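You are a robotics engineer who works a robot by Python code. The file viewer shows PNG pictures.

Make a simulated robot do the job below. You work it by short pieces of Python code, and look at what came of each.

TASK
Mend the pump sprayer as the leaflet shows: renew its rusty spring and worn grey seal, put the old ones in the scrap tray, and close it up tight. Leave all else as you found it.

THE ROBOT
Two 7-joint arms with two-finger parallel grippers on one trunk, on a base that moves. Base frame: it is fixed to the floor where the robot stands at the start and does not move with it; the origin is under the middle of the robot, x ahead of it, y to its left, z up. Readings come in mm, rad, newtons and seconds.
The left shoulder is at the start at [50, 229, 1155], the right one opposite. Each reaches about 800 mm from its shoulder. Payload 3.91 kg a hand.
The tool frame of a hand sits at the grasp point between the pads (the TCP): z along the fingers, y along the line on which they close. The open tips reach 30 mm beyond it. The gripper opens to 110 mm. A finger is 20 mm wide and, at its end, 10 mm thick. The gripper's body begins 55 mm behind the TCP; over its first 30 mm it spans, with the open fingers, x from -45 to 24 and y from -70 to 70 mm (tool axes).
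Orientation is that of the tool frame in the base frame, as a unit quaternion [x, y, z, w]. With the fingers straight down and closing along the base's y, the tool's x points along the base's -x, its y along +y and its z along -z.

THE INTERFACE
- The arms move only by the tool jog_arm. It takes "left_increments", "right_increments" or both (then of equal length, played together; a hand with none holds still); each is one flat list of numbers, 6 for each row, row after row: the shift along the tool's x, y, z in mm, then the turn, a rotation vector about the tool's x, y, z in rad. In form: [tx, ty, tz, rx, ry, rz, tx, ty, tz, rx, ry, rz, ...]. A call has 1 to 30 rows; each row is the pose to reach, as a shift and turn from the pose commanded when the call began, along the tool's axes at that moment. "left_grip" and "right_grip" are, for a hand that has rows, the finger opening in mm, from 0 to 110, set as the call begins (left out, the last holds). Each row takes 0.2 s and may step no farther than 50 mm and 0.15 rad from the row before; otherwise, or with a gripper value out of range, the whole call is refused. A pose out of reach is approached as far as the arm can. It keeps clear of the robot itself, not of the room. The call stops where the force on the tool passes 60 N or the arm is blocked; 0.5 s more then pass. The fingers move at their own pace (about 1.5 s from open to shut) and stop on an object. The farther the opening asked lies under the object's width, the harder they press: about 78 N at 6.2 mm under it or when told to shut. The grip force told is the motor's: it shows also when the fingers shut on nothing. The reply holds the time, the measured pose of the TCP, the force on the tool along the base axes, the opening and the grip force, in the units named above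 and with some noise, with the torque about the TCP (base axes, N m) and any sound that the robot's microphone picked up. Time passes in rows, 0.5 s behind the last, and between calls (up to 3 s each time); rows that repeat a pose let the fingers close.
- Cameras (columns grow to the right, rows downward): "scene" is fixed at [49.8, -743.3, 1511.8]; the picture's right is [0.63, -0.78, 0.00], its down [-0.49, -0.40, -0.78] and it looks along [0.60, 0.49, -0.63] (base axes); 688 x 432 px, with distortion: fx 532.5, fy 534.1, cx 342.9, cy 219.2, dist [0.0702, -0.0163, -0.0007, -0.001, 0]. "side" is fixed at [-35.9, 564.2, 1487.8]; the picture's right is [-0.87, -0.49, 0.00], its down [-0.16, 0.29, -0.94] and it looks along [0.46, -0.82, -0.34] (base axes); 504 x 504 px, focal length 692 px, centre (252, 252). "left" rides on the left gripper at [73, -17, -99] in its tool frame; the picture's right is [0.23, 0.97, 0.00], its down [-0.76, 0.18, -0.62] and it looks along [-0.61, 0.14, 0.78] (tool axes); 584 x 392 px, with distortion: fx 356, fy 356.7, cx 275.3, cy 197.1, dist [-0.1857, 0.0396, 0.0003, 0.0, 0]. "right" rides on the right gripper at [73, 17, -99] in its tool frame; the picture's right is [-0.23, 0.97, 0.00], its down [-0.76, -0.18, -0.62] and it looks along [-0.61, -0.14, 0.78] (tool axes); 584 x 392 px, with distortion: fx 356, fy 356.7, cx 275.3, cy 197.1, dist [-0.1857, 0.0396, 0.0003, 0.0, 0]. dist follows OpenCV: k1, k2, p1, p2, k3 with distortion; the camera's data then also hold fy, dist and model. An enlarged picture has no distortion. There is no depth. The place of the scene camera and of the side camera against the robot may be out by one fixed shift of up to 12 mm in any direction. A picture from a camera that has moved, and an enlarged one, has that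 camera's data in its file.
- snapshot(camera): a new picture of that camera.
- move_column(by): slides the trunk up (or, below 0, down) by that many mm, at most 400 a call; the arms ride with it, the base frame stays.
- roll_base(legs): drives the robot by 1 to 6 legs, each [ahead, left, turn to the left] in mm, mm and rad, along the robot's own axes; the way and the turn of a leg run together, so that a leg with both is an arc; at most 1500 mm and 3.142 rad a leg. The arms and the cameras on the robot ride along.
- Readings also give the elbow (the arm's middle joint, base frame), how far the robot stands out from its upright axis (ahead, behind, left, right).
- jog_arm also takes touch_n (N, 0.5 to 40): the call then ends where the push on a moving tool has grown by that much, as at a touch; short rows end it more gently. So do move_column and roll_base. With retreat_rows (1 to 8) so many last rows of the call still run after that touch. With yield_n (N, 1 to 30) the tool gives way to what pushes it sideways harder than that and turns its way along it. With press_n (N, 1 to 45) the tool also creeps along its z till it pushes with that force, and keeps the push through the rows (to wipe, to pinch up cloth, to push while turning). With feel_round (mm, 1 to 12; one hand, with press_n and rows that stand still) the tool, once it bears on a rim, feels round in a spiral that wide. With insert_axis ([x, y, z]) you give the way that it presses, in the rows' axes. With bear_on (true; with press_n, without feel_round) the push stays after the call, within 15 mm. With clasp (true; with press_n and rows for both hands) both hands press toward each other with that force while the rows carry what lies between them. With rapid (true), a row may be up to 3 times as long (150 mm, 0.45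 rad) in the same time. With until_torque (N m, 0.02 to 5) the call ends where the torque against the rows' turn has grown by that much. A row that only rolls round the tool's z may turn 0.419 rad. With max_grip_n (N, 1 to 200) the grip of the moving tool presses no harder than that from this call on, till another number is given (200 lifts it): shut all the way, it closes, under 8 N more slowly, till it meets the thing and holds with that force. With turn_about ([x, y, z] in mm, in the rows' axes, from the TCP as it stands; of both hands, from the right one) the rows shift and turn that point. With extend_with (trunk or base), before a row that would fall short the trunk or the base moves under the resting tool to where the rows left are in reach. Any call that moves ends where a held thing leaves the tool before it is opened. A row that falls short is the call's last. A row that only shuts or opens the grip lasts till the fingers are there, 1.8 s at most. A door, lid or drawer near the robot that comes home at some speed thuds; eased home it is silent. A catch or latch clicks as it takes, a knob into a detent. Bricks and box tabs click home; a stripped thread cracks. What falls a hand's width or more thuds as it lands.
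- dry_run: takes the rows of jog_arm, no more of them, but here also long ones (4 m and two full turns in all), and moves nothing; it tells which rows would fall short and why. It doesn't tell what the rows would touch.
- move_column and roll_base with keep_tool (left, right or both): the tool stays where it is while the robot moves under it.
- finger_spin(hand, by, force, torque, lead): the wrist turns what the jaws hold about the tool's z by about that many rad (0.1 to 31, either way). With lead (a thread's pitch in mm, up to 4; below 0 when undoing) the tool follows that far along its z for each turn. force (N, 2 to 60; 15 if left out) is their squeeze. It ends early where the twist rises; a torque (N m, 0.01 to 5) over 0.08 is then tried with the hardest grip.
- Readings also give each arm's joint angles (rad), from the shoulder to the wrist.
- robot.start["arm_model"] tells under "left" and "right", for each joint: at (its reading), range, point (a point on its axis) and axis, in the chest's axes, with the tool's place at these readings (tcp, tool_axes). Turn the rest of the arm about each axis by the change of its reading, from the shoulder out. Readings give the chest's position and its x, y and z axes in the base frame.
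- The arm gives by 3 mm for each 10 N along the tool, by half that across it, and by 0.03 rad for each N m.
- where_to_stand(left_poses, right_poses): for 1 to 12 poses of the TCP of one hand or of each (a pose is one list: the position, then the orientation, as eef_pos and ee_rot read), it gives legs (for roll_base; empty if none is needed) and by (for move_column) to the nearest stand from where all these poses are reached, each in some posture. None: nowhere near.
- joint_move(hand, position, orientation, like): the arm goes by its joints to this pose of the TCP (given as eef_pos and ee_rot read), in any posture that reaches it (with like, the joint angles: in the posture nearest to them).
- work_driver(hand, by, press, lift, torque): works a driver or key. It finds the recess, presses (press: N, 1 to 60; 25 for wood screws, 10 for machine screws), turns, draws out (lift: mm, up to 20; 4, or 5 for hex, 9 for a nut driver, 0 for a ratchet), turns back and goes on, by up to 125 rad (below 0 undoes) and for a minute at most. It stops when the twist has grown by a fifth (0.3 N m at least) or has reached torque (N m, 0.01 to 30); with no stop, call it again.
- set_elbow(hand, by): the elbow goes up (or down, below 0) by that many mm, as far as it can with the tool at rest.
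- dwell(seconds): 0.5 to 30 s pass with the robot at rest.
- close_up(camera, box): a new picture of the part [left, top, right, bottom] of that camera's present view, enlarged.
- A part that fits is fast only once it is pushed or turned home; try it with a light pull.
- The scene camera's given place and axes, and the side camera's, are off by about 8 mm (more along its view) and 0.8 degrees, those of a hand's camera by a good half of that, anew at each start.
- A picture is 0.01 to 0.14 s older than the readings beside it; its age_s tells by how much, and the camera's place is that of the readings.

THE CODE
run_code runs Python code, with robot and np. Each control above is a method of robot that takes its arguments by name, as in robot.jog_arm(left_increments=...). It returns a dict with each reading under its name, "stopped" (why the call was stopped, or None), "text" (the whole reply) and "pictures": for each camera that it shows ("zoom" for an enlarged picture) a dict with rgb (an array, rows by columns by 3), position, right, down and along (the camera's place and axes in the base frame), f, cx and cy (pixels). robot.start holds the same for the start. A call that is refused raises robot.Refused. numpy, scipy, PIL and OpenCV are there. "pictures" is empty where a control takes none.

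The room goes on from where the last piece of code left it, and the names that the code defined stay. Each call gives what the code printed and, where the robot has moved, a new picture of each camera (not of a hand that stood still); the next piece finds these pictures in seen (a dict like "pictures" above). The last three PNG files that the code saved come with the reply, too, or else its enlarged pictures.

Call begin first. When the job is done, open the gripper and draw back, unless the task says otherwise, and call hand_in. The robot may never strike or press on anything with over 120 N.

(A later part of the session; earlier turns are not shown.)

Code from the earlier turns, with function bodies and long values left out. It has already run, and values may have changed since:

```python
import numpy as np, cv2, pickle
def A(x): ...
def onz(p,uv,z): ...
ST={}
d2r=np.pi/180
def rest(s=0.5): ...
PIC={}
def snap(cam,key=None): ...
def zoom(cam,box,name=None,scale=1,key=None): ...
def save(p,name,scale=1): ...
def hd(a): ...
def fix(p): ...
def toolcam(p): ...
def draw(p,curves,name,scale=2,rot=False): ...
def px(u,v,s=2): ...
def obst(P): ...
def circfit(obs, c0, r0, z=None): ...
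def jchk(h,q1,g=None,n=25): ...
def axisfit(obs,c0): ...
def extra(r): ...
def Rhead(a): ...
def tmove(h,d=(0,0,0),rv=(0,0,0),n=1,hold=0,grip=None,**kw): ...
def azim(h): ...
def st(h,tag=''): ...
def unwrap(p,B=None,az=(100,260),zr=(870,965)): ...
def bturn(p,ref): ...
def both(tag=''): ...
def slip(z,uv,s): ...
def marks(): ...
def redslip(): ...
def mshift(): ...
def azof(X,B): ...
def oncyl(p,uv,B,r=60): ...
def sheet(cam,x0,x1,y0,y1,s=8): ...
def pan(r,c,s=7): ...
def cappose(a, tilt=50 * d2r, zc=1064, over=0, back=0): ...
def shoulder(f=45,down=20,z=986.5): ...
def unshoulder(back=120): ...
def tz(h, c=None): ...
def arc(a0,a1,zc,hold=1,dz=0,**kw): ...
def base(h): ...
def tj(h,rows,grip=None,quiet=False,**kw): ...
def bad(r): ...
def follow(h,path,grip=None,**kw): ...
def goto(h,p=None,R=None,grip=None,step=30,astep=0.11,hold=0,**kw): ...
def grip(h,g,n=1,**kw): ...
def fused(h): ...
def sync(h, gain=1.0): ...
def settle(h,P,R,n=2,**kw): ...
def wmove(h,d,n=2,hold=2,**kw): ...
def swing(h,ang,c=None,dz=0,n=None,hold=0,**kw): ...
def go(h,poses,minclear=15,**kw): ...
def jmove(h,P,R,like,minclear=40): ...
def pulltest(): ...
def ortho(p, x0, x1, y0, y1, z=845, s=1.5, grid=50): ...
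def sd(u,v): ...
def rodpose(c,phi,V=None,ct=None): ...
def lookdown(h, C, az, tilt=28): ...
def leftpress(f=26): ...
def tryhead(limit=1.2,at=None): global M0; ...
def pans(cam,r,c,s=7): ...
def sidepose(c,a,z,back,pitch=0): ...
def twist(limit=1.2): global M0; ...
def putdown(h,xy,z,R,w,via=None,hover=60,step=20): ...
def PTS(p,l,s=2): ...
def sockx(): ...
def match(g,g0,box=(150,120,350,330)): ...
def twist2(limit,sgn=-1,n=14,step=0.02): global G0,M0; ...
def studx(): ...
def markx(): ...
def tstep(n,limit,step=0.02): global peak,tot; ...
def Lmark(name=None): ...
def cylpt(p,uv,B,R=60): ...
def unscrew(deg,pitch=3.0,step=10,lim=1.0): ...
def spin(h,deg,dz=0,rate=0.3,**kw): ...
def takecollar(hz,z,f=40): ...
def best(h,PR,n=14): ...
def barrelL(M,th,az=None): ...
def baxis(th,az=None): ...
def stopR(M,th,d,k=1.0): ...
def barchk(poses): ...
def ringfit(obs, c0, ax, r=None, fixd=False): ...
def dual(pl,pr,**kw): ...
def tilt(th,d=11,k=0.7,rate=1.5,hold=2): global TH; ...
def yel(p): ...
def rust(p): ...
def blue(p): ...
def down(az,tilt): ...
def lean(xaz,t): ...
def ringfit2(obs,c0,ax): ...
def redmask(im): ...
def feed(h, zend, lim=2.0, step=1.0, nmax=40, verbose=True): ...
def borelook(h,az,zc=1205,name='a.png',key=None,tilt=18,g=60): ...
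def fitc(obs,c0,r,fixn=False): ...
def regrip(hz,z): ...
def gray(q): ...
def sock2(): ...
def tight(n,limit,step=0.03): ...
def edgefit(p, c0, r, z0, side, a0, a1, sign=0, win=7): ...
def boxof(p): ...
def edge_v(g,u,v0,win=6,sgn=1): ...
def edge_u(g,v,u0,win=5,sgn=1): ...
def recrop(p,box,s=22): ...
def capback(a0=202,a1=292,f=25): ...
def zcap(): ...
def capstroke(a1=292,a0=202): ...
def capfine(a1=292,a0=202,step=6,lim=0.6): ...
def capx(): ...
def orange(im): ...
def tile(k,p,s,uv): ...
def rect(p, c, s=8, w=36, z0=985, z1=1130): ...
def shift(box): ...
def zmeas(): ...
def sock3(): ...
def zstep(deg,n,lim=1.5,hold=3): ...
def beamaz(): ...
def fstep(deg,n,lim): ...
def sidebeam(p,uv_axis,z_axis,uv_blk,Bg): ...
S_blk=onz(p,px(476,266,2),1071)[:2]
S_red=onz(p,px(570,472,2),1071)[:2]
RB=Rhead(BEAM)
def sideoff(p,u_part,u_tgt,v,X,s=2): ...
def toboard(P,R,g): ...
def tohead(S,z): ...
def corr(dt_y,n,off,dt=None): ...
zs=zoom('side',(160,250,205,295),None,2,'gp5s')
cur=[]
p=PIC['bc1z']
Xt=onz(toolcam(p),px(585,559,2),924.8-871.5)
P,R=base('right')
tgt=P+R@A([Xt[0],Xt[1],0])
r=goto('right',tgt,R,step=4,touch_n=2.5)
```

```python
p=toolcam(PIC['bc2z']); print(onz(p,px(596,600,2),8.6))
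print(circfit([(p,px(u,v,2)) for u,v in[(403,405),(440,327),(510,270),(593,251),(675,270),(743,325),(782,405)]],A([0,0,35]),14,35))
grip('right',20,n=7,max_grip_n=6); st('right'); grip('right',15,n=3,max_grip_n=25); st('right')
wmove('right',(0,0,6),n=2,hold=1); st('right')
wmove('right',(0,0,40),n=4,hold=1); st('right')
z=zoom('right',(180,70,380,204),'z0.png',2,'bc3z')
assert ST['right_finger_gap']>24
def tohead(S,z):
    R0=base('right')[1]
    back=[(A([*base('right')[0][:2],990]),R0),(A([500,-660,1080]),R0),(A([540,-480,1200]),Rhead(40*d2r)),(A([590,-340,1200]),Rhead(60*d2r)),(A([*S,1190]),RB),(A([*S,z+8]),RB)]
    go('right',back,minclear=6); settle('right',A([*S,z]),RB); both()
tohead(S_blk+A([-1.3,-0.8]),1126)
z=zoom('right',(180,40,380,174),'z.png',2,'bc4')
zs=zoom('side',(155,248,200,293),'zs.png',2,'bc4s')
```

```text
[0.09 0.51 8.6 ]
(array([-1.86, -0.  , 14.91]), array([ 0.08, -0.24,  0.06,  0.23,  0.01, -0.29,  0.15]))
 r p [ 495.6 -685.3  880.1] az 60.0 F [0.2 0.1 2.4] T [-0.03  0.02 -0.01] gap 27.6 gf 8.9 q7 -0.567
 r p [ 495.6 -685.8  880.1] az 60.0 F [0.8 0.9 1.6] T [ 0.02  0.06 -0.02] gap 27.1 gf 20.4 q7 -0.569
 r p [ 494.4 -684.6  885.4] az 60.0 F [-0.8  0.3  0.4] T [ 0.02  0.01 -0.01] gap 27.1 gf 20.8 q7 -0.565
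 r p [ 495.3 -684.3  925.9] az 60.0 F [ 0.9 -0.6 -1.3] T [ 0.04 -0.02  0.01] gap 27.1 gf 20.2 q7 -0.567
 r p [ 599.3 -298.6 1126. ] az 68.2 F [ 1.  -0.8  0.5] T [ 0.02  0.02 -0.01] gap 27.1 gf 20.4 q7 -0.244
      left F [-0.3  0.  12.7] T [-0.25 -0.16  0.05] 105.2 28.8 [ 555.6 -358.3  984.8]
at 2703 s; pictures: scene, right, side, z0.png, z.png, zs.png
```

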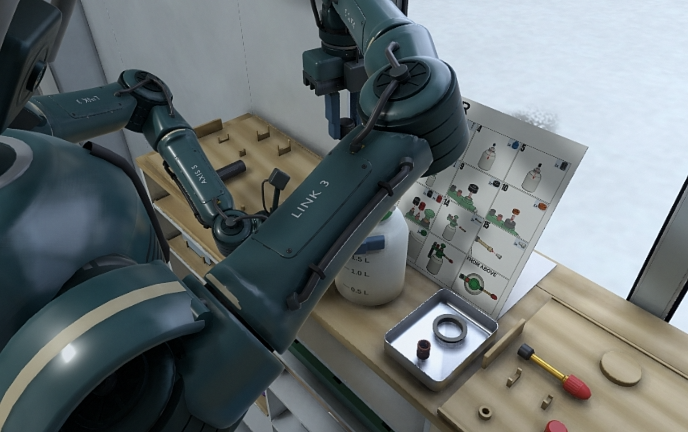

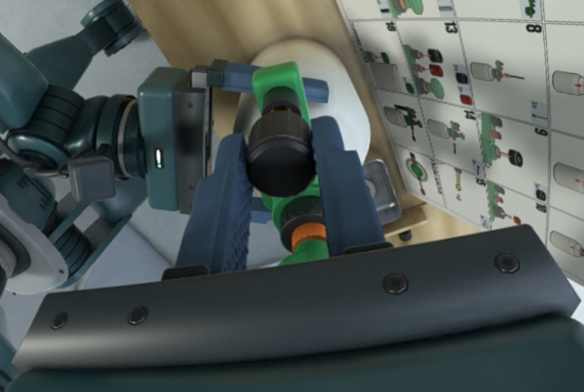

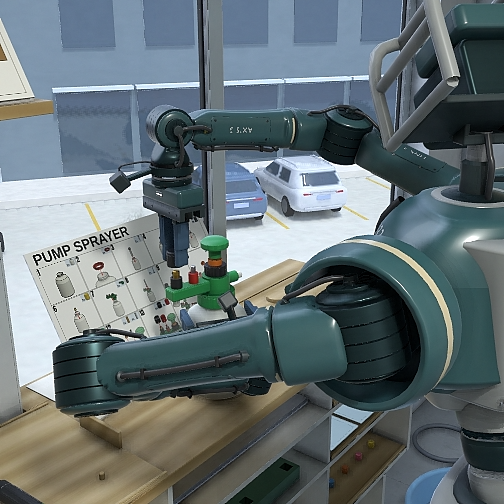

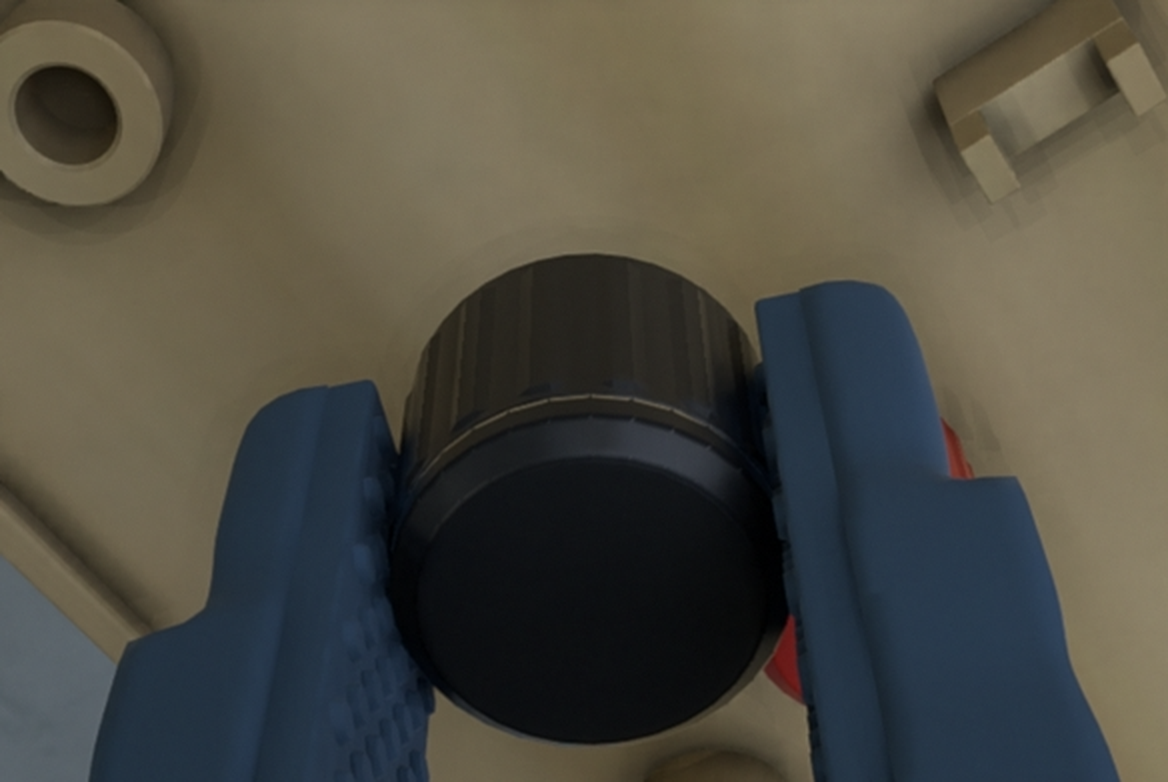

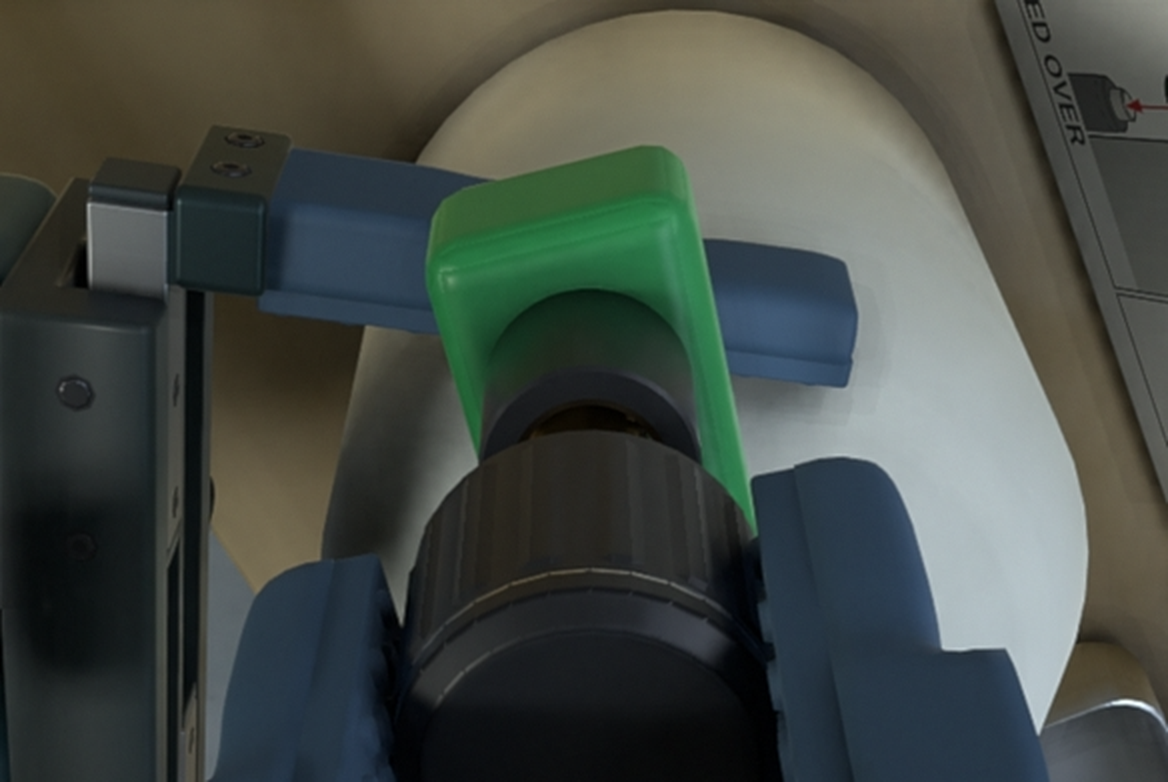

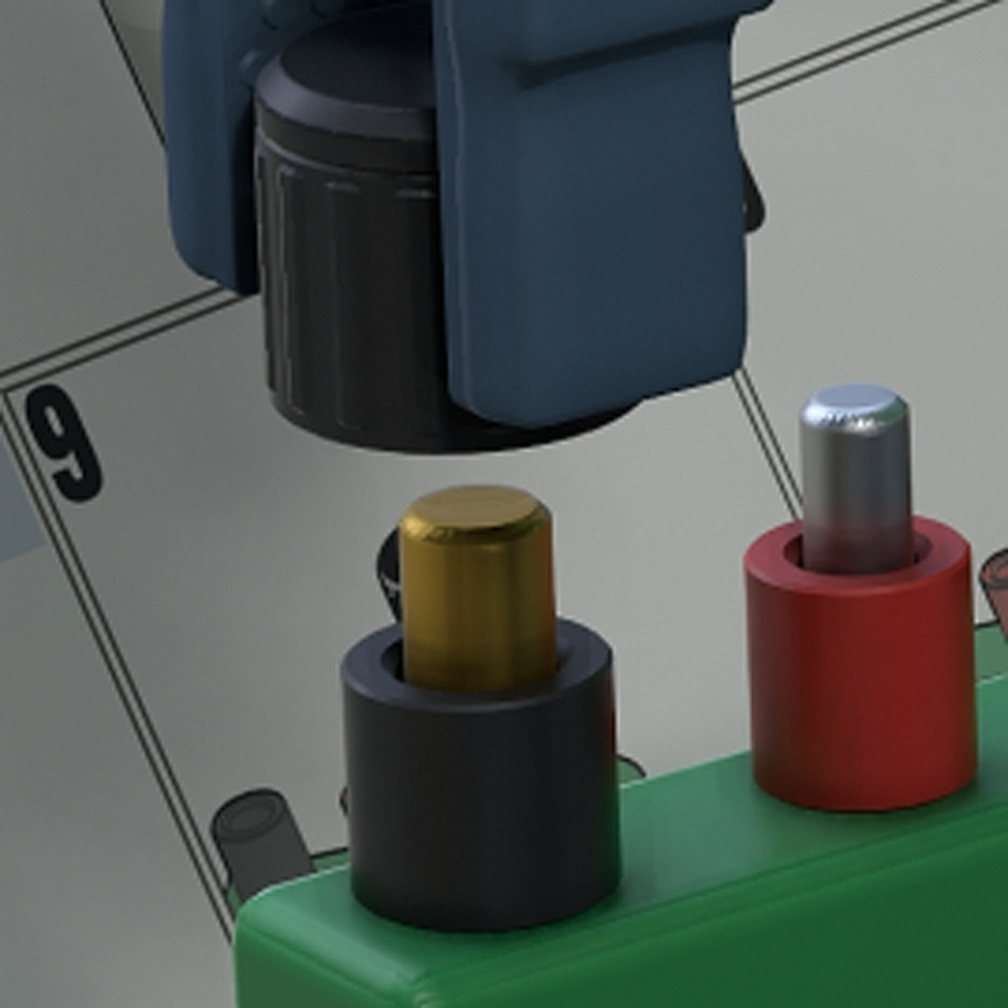

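```python
wmove('right',(-0.4,-0.3,-9),n=4,hold=1); st('right')
wmove('right',(0,0,-7),n=4,hold=3); st('right')
z=zoom('right',(180,40,380,174),'z.png',2,'bc4')
zs=zoom('side',(155,248,200,293),'zs.png',2,'bc4s')
```

```text
r p [ 599.1 -298.8 1116.5] az 68.2 F [ 0.1  1.  -0.4] T [-0.01  0.   -0.06] gap 27.1 gf 19.9 q7 -0.239
 r p [ 599.4 -299.3 1109.7] az 68.2 F [0.2 0.4 0.7] T [ 0.    0.01 -0.04] gap 27.1 gf 20.7 q7 -0.23
at 2706 s; pictures: scene, right, side, z.png, zs.png
```

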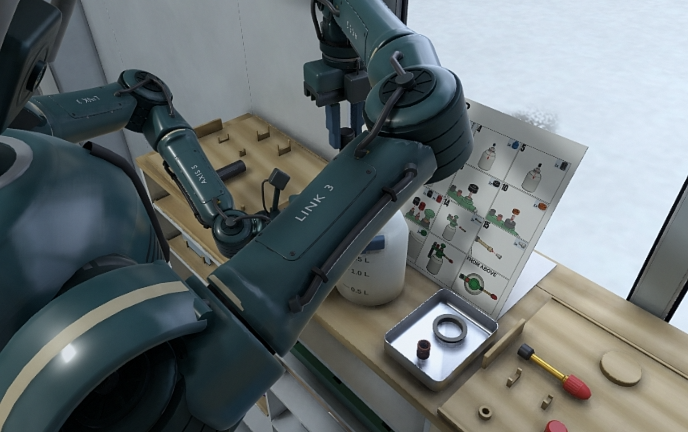

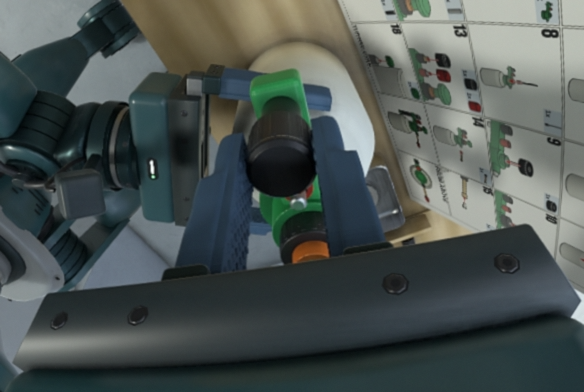

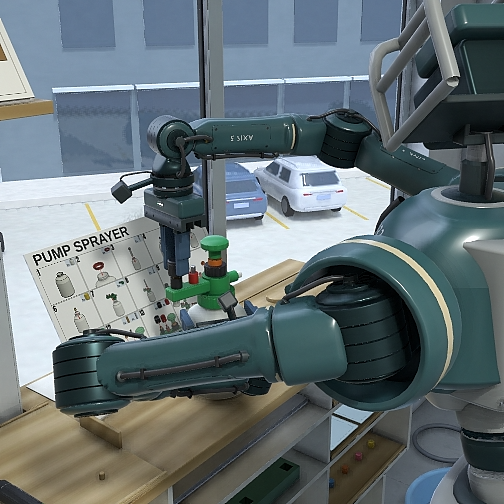

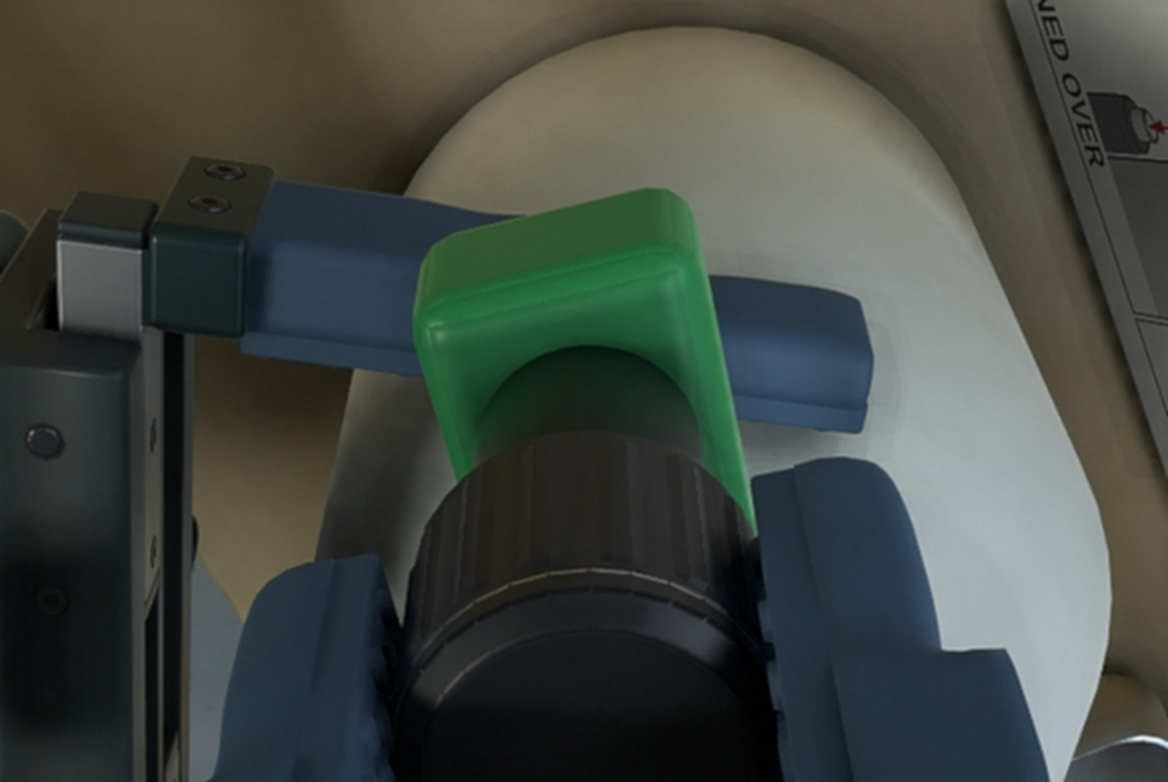

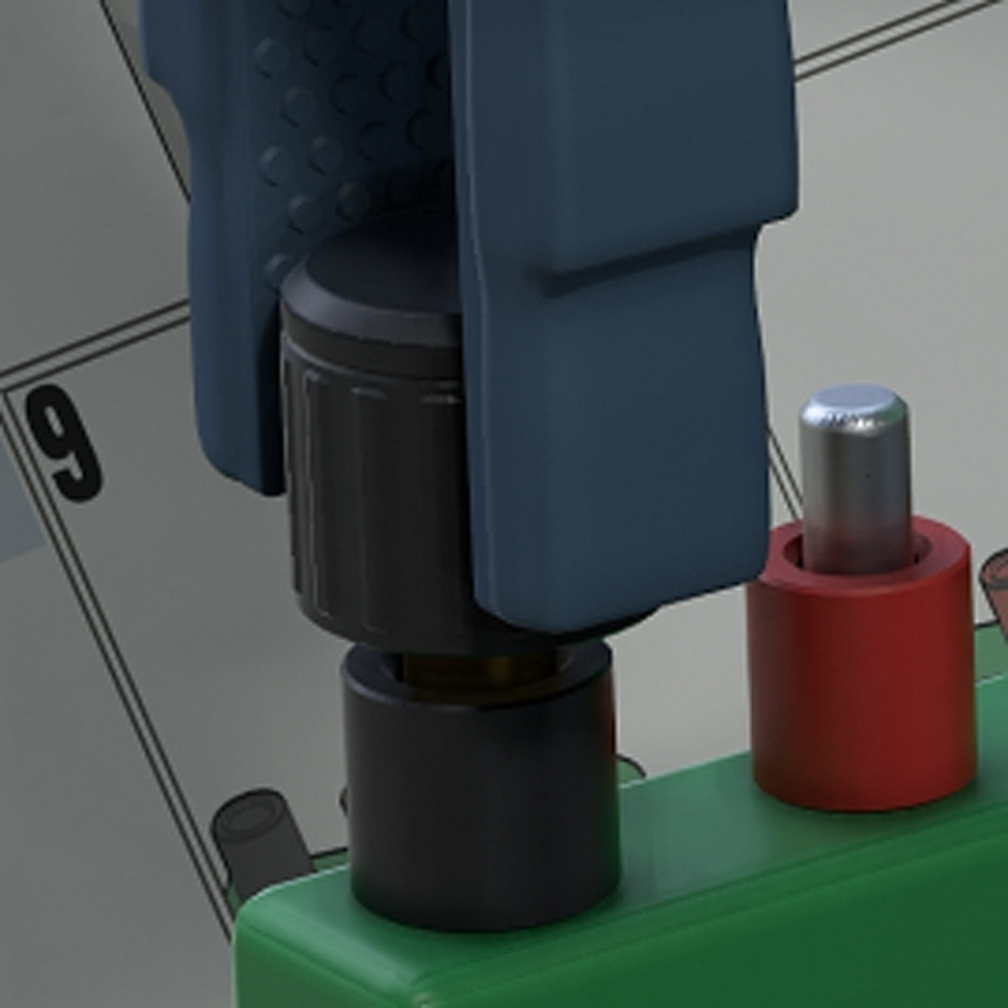

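```python
wmove('right',(0.3,0.2,0),n=1,hold=1)
ok=feed('right',1092.0,lim=5,step=1.3); print(ok); both(); print(base('right')[0])
zs=zoom('side',(155,248,200,293),'zs.png',2,'bc5s')
```

```text
[ 601.2 -299.2 1109.7] [ 0.  -0.7  0.2] [0.0, -0.03, 0.01]
   [ 600.4 -299.2 1105.5] [ 0.5  0.6 -0.4] [-0.02, -0.03, 0.01]
   [ 600.8 -299.1 1105.5] [0.1 0.1 0.1] [-0.04, 0.04, 0.01]
   [ 600.  -300.3 1103.8] [0.1 0.2 0.1] [0.03, -0.02, -0.03]
   [ 599.1 -300.  1104.7] [-0.1  0.7  0.5] [0.02, -0.03, 0.02]
   [ 599.4 -299.4 1102.2] [-0.5  0.5  0.5] [0.01, -0.03, -0.01]
   [ 598.5 -298.8 1101.9] [0.  1.3 0.8] [0.02, -0.01, 0.05]
   [ 598.6 -299.  1098.9] [0.  0.5 0.4] [-0.02, -0.01, 0.0]
   [ 600.6 -298.7 1098.9] [0.5 1.7 0.1] [0.07, -0.06, -0.04]
   [ 600.5 -298.2 1097.2] [-0.1 -0.5  0.2] [0.02, 0.04, 0.0]
   [ 599.4 -297.5 1096.7] [ 0.3 -0.5 -0.5] [-0.02, -0.05, 0.05]
  ! right ['heard: snap']
   [ 599.9 -297.4 1097.1] [-0.4 -0.3  4.7] [-0.05, -0.01, -0.01]
   [ 599.7 -297.4 1097.1] [0.  1.5 7.2] [-0.04, 0.04, -0.03]
   bears [0.9 1.4 7.1]
False
 r p [ 599.7 -297.4 1097.1] az 68.4 F [0.9 1.4 7.1] T [-0.05  0.04  0.02] gap 27.1 gf 20.4 q7 -0.222
      left F [ 0.8  0.2 12.4] T [-0.26 -0.1  -0.04] 105.2 29.3 [ 555.5 -358.3  984.8]
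[ 599.69 -298.89 1093.1 ]
at 2717 s; pictures: scene, right, side, zs.png
```

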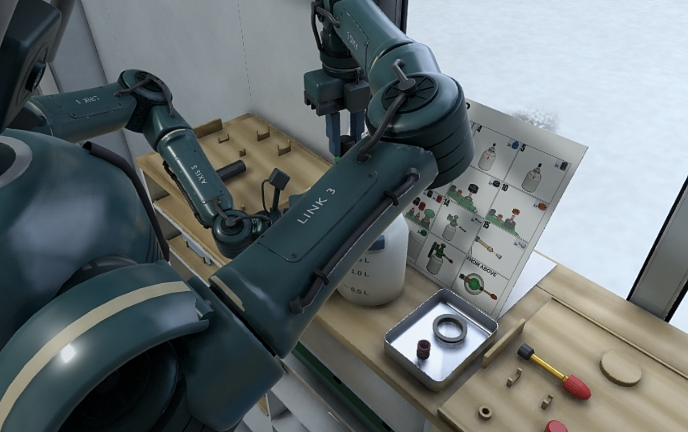

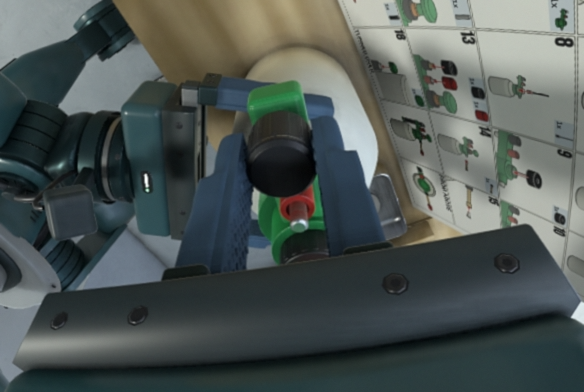

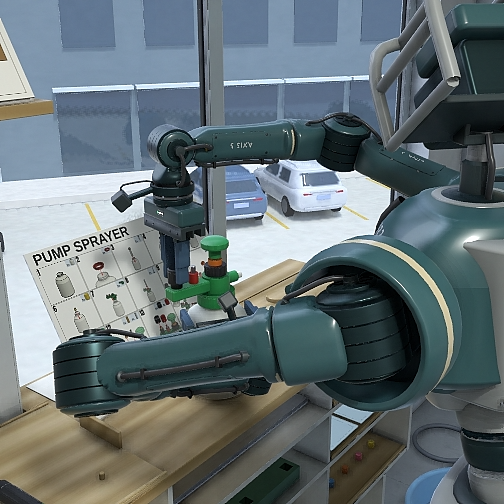

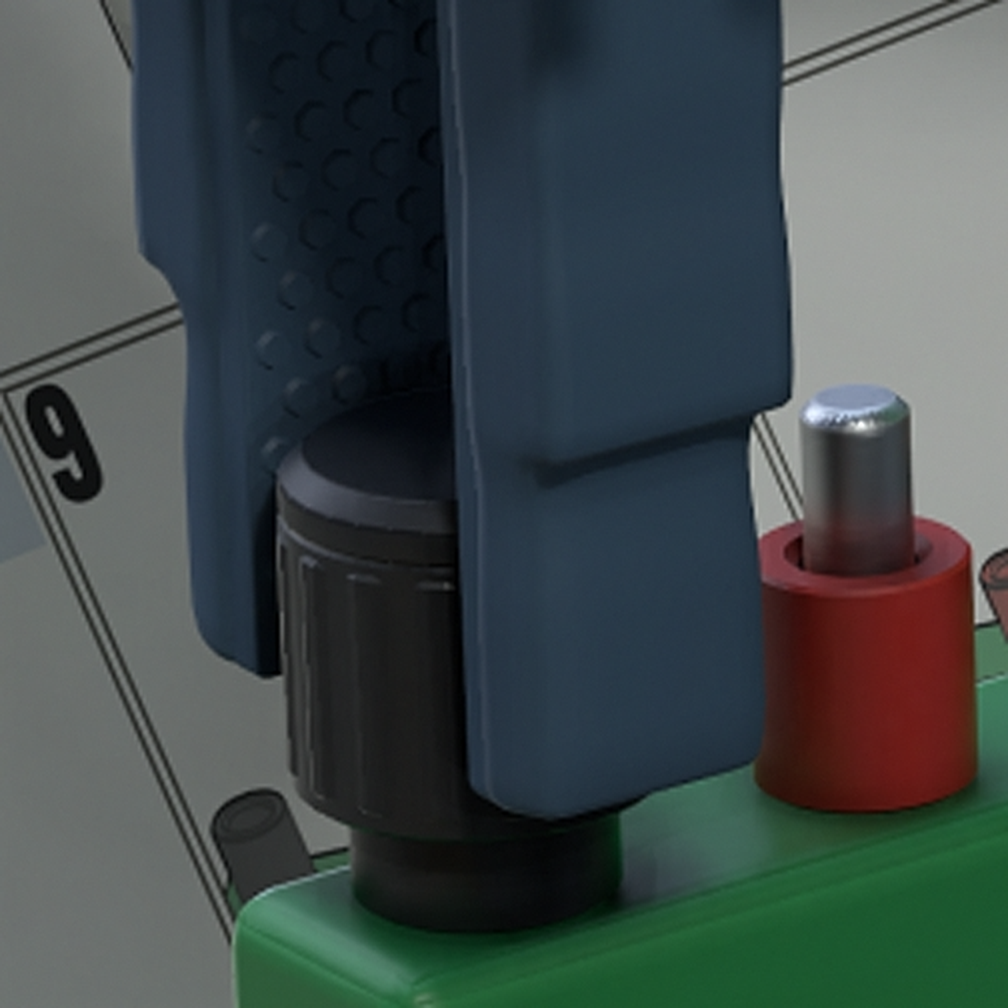

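```python
def presshome(h='right',F=11,axis=(0,0,-1),nmax=6):
    ax=A(axis,) ; tot=0
    for i in range(nmax):
        if -A(ST[h+'_force'])@ax>F: break
        wmove(h,ax*1.0,n=1,hold=3); tot+=1; print('   push',ST[h+'_eef_pos'],ST[h+'_force'])
    return tot
def lightpull(h='right',F=1.8,axis=(0,0,-1),nmax=10,step=1.0):
    ax=A(axis); tot=0
    for i in range(nmax):
        wmove(h,-ax*step,n=1,hold=3); tot+=step; print('   pull',ST[h+'_eef_pos'],ST[h+'_force'])
        if A(ST[h+'_force'])@ax>F: break
    return tot
presshome(F=10); both()
lightpull(nmax=8)
presshome(F=6)
wmove('right',(0,0,1.5),n=1,hold=1)
r=grip('right',33,n=5,max_grip_n=6); print(extra(r)); grip('right',38,n=2)
wmove('right',(0,0,36),n=5,hold=1); st('right')
zs=zoom('side',(155,248,200,293),None,2,'bc6s')
save(np.hstack([zs['rgb'],PIC['c1']['rgb'] if PIC['c1']['rgb'].shape==zs['rgb'].shape else zs['rgb']]),'zs.png',1.5)
```

```text
push [599.7, -297.4, 1097.1] [1.4, 0.9, 8.3]
   push [599.7, -297.4, 1097.1] [0.5, 1.5, 9.1]
   push [599.6, -297.3, 1097.1] [1.7, 1.3, 10.9]
 r p [ 599.6 -297.3 1097.1] az 68.4 F [ 1.7  1.3 10.9] T [-0.03  0.05  0.02] gap 27.1 gf 20.6 q7 -0.222
      left F [ 0.2 -0.3 11.7] T [-0.29 -0.11 -0.03] 105.2 28.8 [ 555.4 -358.3  984.8]
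   pull [599.6, -297.4, 1097.1] [0.7, 1.1, 11.7]
   pull [599.6, -297.4, 1097.1] [2.0, 0.3, 7.8]
   pull [599.8, -297.4, 1097.1] [-1.1, 0.0, 4.8]
   pull [599.9, -297.4, 1097.1] [-0.6, -0.1, 4.3]
   pull [599.9, -297.4, 1097.2] [-1.2, 0.2, 2.7]
   pull [599.8, -297.6, 1097.2] [-0.1, 1.6, 0.7]
   pull [599.7, -299.3, 1096.6] [0.2, 2.2, -2.0]
   push [599.7, -299.4, 1096.6] [-0.7, 3.1, -1.1]
   push [599.7, -299.3, 1096.5] [0.5, 1.4, 1.9]
   push [599.7, -299.2, 1096.5] [0.7, 2.6, 5.1]
   push [599.7, -299.3, 1096.5] [-0.1, 2.9, 5.0]
   push [599.6, -299.3, 1096.5] [1.7, 2.3, 7.7]
[]
 r p [ 600.5 -297.4 1129.4] az 68.7 F [ 0.6 -0.4  0.3] T [-0.03  0.    0.02] gap 37.7 gf 0.2 q7 -0.262
at 2735 s; pictures: scene, right, side, zs.png
```

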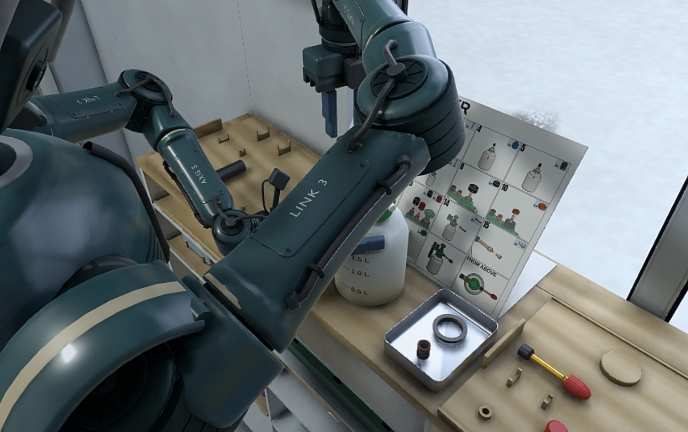

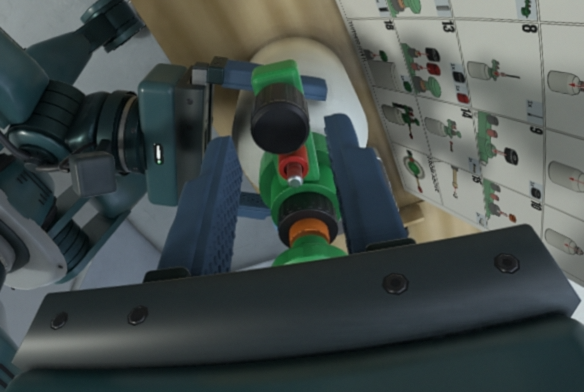

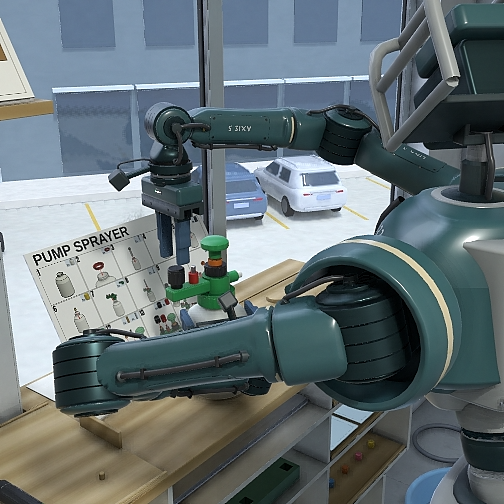

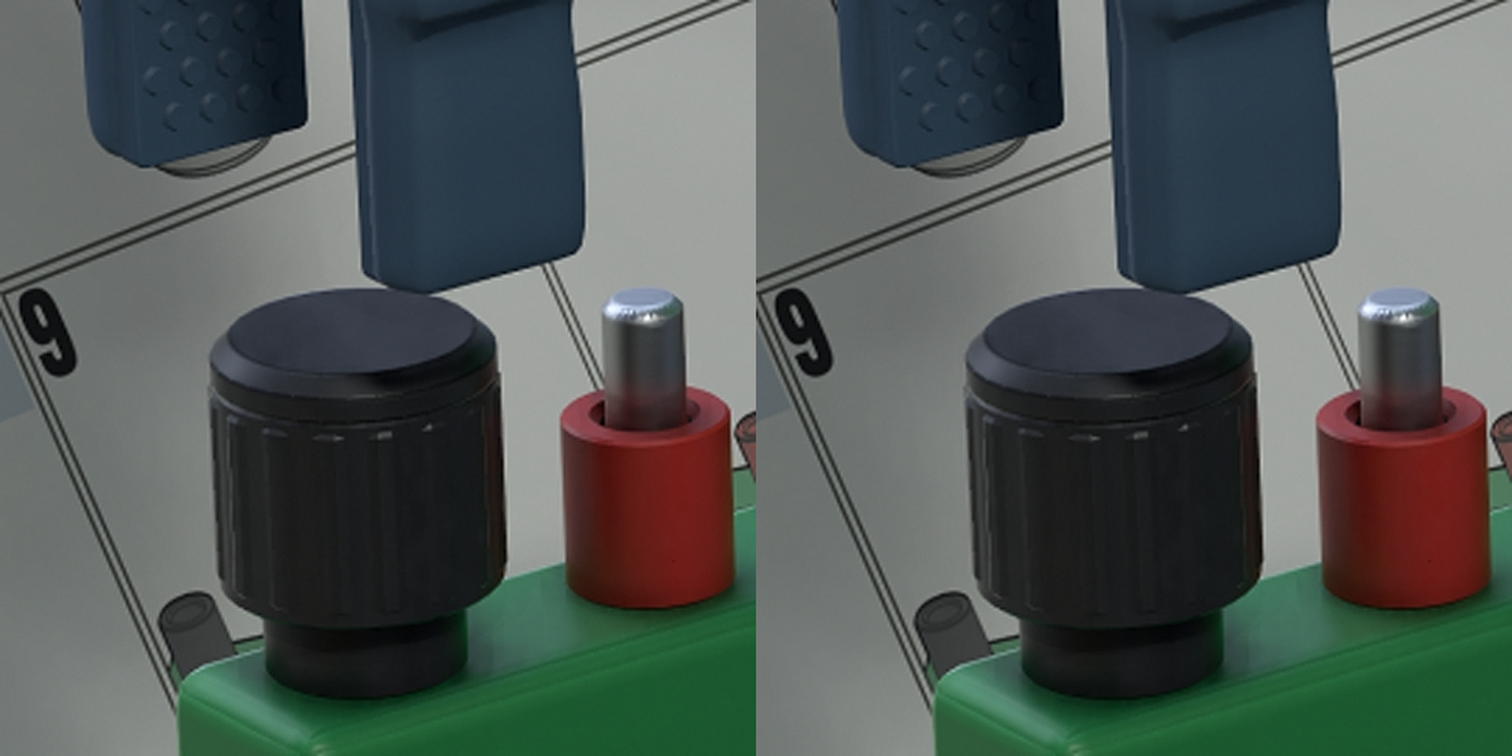

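```python
print([(k,PIC[k]['cam']) for k in PIC if PIC[k].get('cam')=='side'][:25])
toboard([491.5,-727.5,925],Rhead(60*d2r),33); both()
p=snap('right','rc1'); 
R=Rhead(60*d2r); P=A([491.5,-727.5,880.5])
cur=[]
for s in(-1,1): cur.append(A([P+R@A([x,s*y,30]) for x,y in[(-10,16.5),(10,16.5),(10,26.5),(-10,26.5),(-10,16.5)]]))
draw(fix(p),cur,'d.png',2)
z=zoom('right',(180,20,380,154),'z.png',2,'rc1z')
```

```text
[('D0', 'side'), ('n2', 'side'), ('rod1', 'side'), ('RBs', 'side'), ('ln2', 'side'), ('h2', 'side'), ('c2', 'side'), ('pins', 'side'), ('brassS', 'side'), ('greyS', 'side'), ('mk2', 'side'), ('Lm3s', 'side'), ('openS', 'side'), ('barS', 'side'), ('seal1s', 'side'), ('sealout', 'side'), ('bt_si', 'side'), ('bl_s1', 'side'), ('bl_s2', 'side'), ('spr_s', 'side'), ('ye_s1', 'side'), ('nk_s', 'side'), ('hn_s', 'side'), ('hn_s2', 'side'), ('Lm6', 'side')]
 r p [ 490.6 -727.4  923.1] az 60.0 F [-0.3  0.3 -1.5] T [-0.03  0.02  0.03] gap 32.8 gf 0.1 q7 -0.709
      left F [-0.2 -0.2 12.8] T [-0.24 -0.07 -0.03] 105.4 29.2 [ 555.5 -358.4  984.9]
at 2745 s; pictures: scene, right, side, d.png, z.png
```

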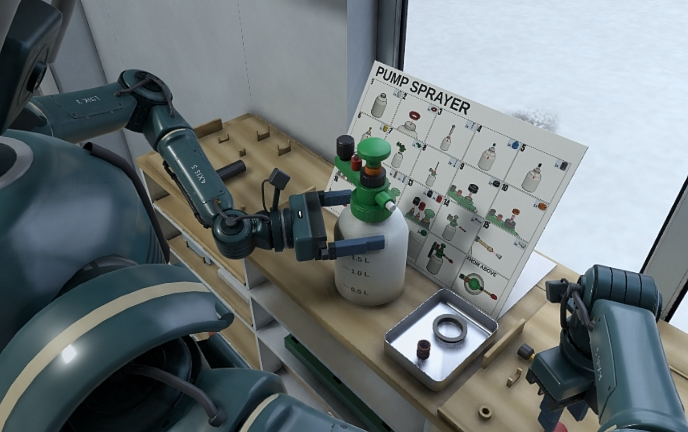

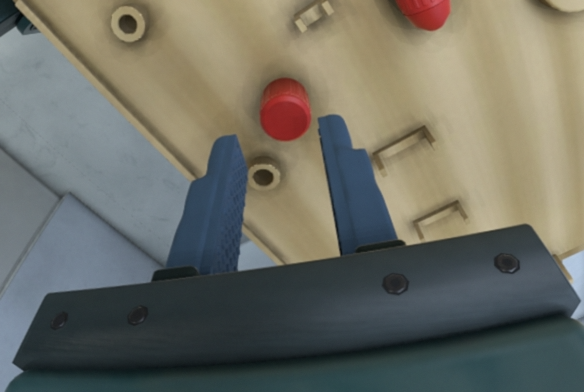

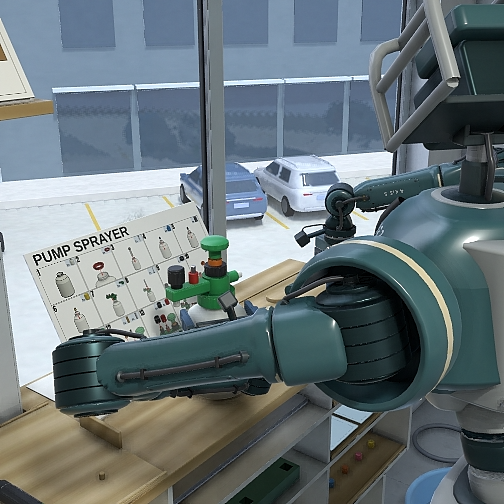

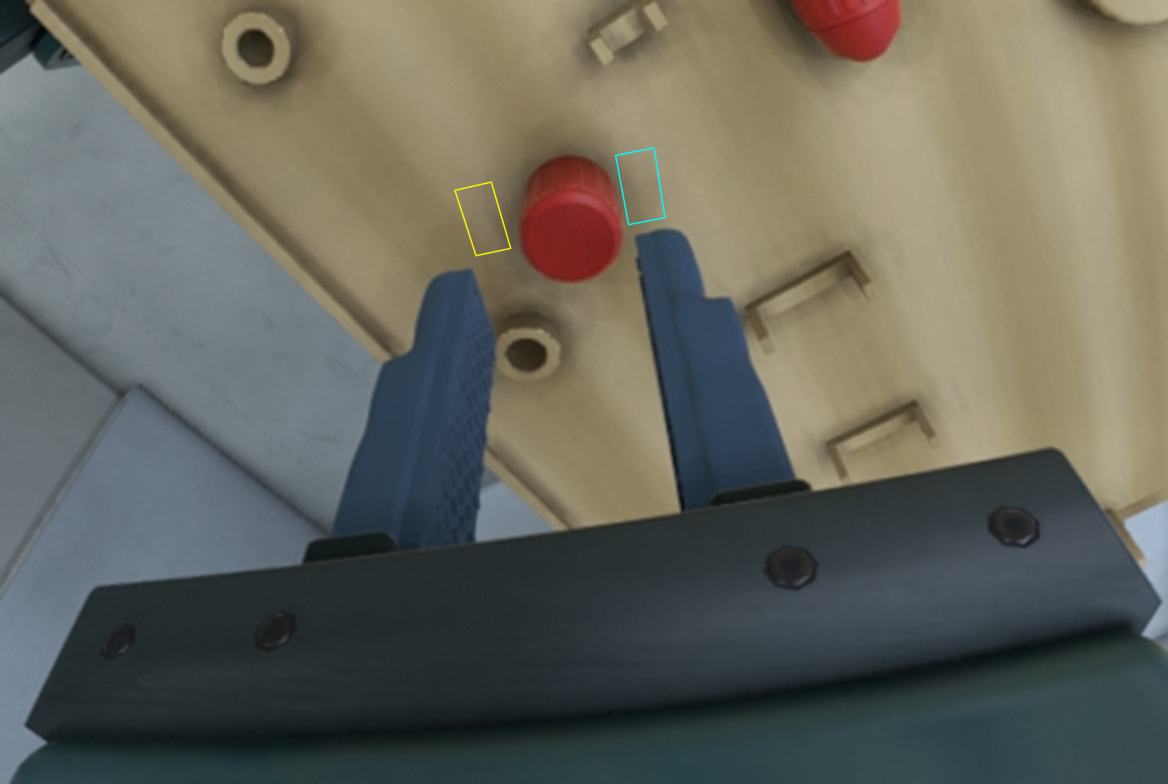

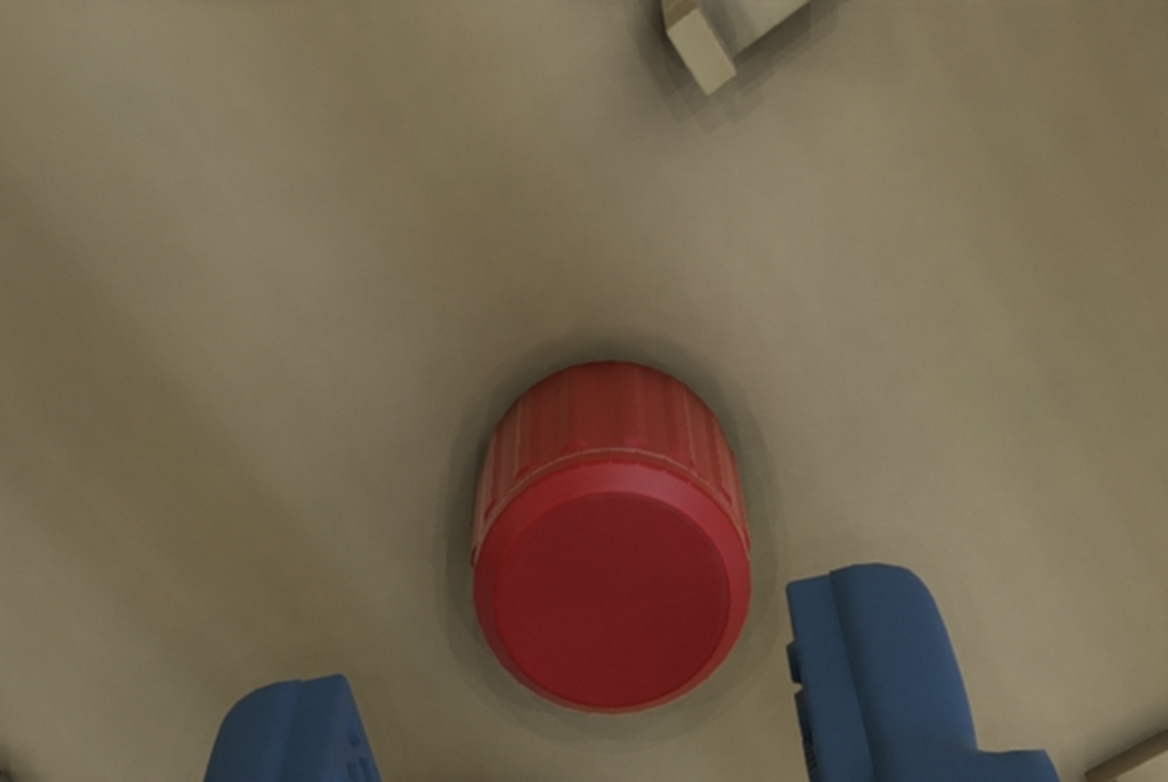

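```python
p=PIC['rc1z']; Xt=onz(toolcam(p),px(612,599,2),923.8-871.5); print(Xt,onz(fix(p),px(612,599,2),871.5))
P,R=base('right'); tgt=P+R@A([Xt[0],Xt[1],0]); tgt[2]=880.5
goto('right',tgt+A([0,0,27]),R,hold=2)
r=goto('right',tgt,R,step=4,touch_n=2.5); rest(); st('right')
z=zoom('right',(180,70,380,204),'z.png',2,'rc2z')
```

```text
[-0.68  2.37 52.3 ] [ 492.86 -729.51  871.5 ]
 r p [ 493.  -730.6  879.4] az 60.0 F [-0.4  0.7 -0.7] T [ 0.   -0.03 -0.01] gap 32.8 gf 0.1 q7 -0.717
at 2749 s; pictures: scene, right, side, z.png
```

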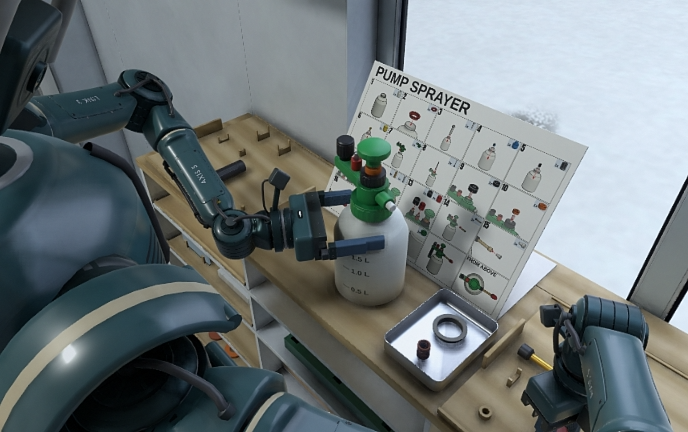

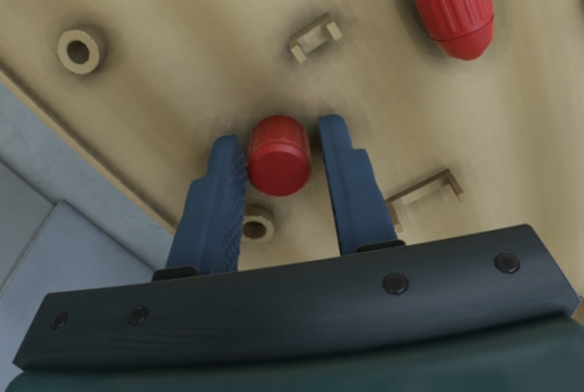

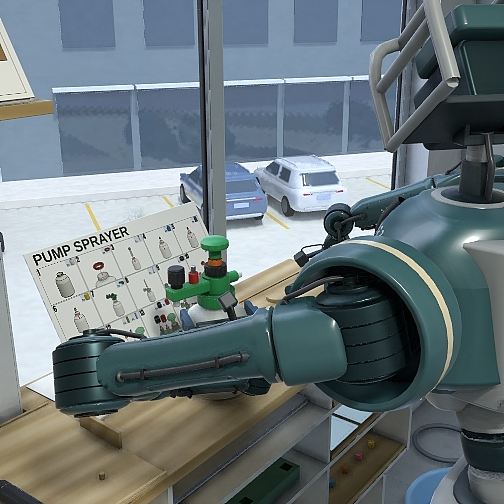

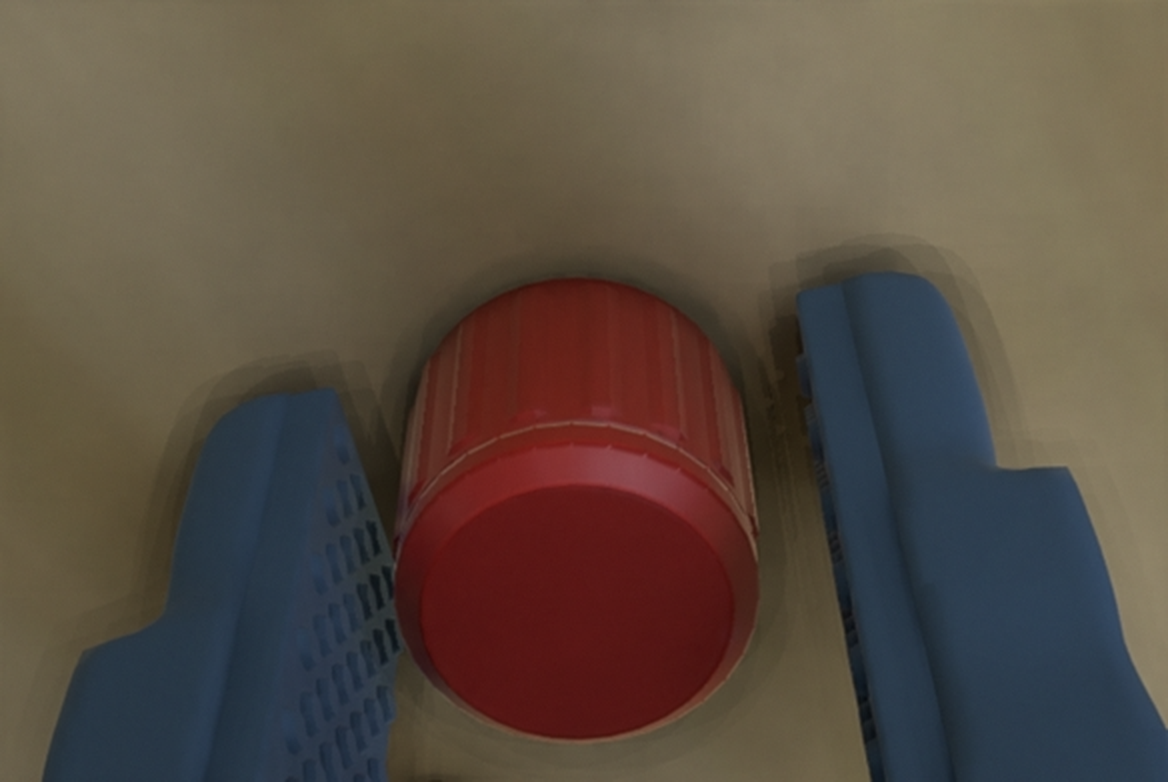

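```python
p=toolcam(PIC['rc2z']); Xt=onz(p,px(577,613,2),8.2); print(Xt)
tmove('right',(np.clip(Xt[0],-1,1),np.clip(Xt[1],-1,1),0),n=1,hold=2)
grip('right',17,n=7,max_grip_n=6); st('right'); grip('right',12,n=3,max_grip_n=25); st('right')
wmove('right',(0,0,6),n=2,hold=1); st('right')
wmove('right',(0,0,40),n=4,hold=1); st('right')
assert ST['right_finger_gap']>21
tohead(S_red+A([-0.9,-0.8]),1124)
z=zoom('right',(180,70,380,204),'z.png',2,'rc4')
zs=zoom('side',(168,245,218,295),'zs.png',2,'rc4s')
```

```text
[-0.41 -0.93  8.2 ]
 r p [ 492.3 -729.3  878.9] az 60.0 F [-0.8 -0.2 -1. ] T [-0.03 -0.01 -0.01] gap 24.5 gf 9.3 q7 -0.716
 r p [ 491.9 -729.4  878.5] az 60.0 F [ 0.4  0.3 -0.2] T [-0.03  0.   -0.03] gap 24.3 gf 20.5 q7 -0.723
 r p [ 492.3 -730.3  886.3] az 60.0 F [-0.2 -0.1 -0.8] T [0.02 0.01 0.  ] gap 24.3 gf 21.2 q7 -0.726
 r p [ 490.  -731.6  925.4] az 60.0 F [-0.5 -0.4  0.2] T [-0.01 -0.01  0.03] gap 24.3 gf 20.9 q7 -0.724
 r p [ 587.3 -331.2 1123.8] az 68.6 F [-1.  -0.3  0.3] T [-0.01  0.    0.02] gap 24.3 gf 20.2 q7 -0.227
      left F [-0.8 -0.8 14.1] T [-0.28 -0.14 -0.03] 105.4 28.5 [ 555.6 -358.3  984.8]
at 2766 s; pictures: scene, right, side, z.png, zs.png
```

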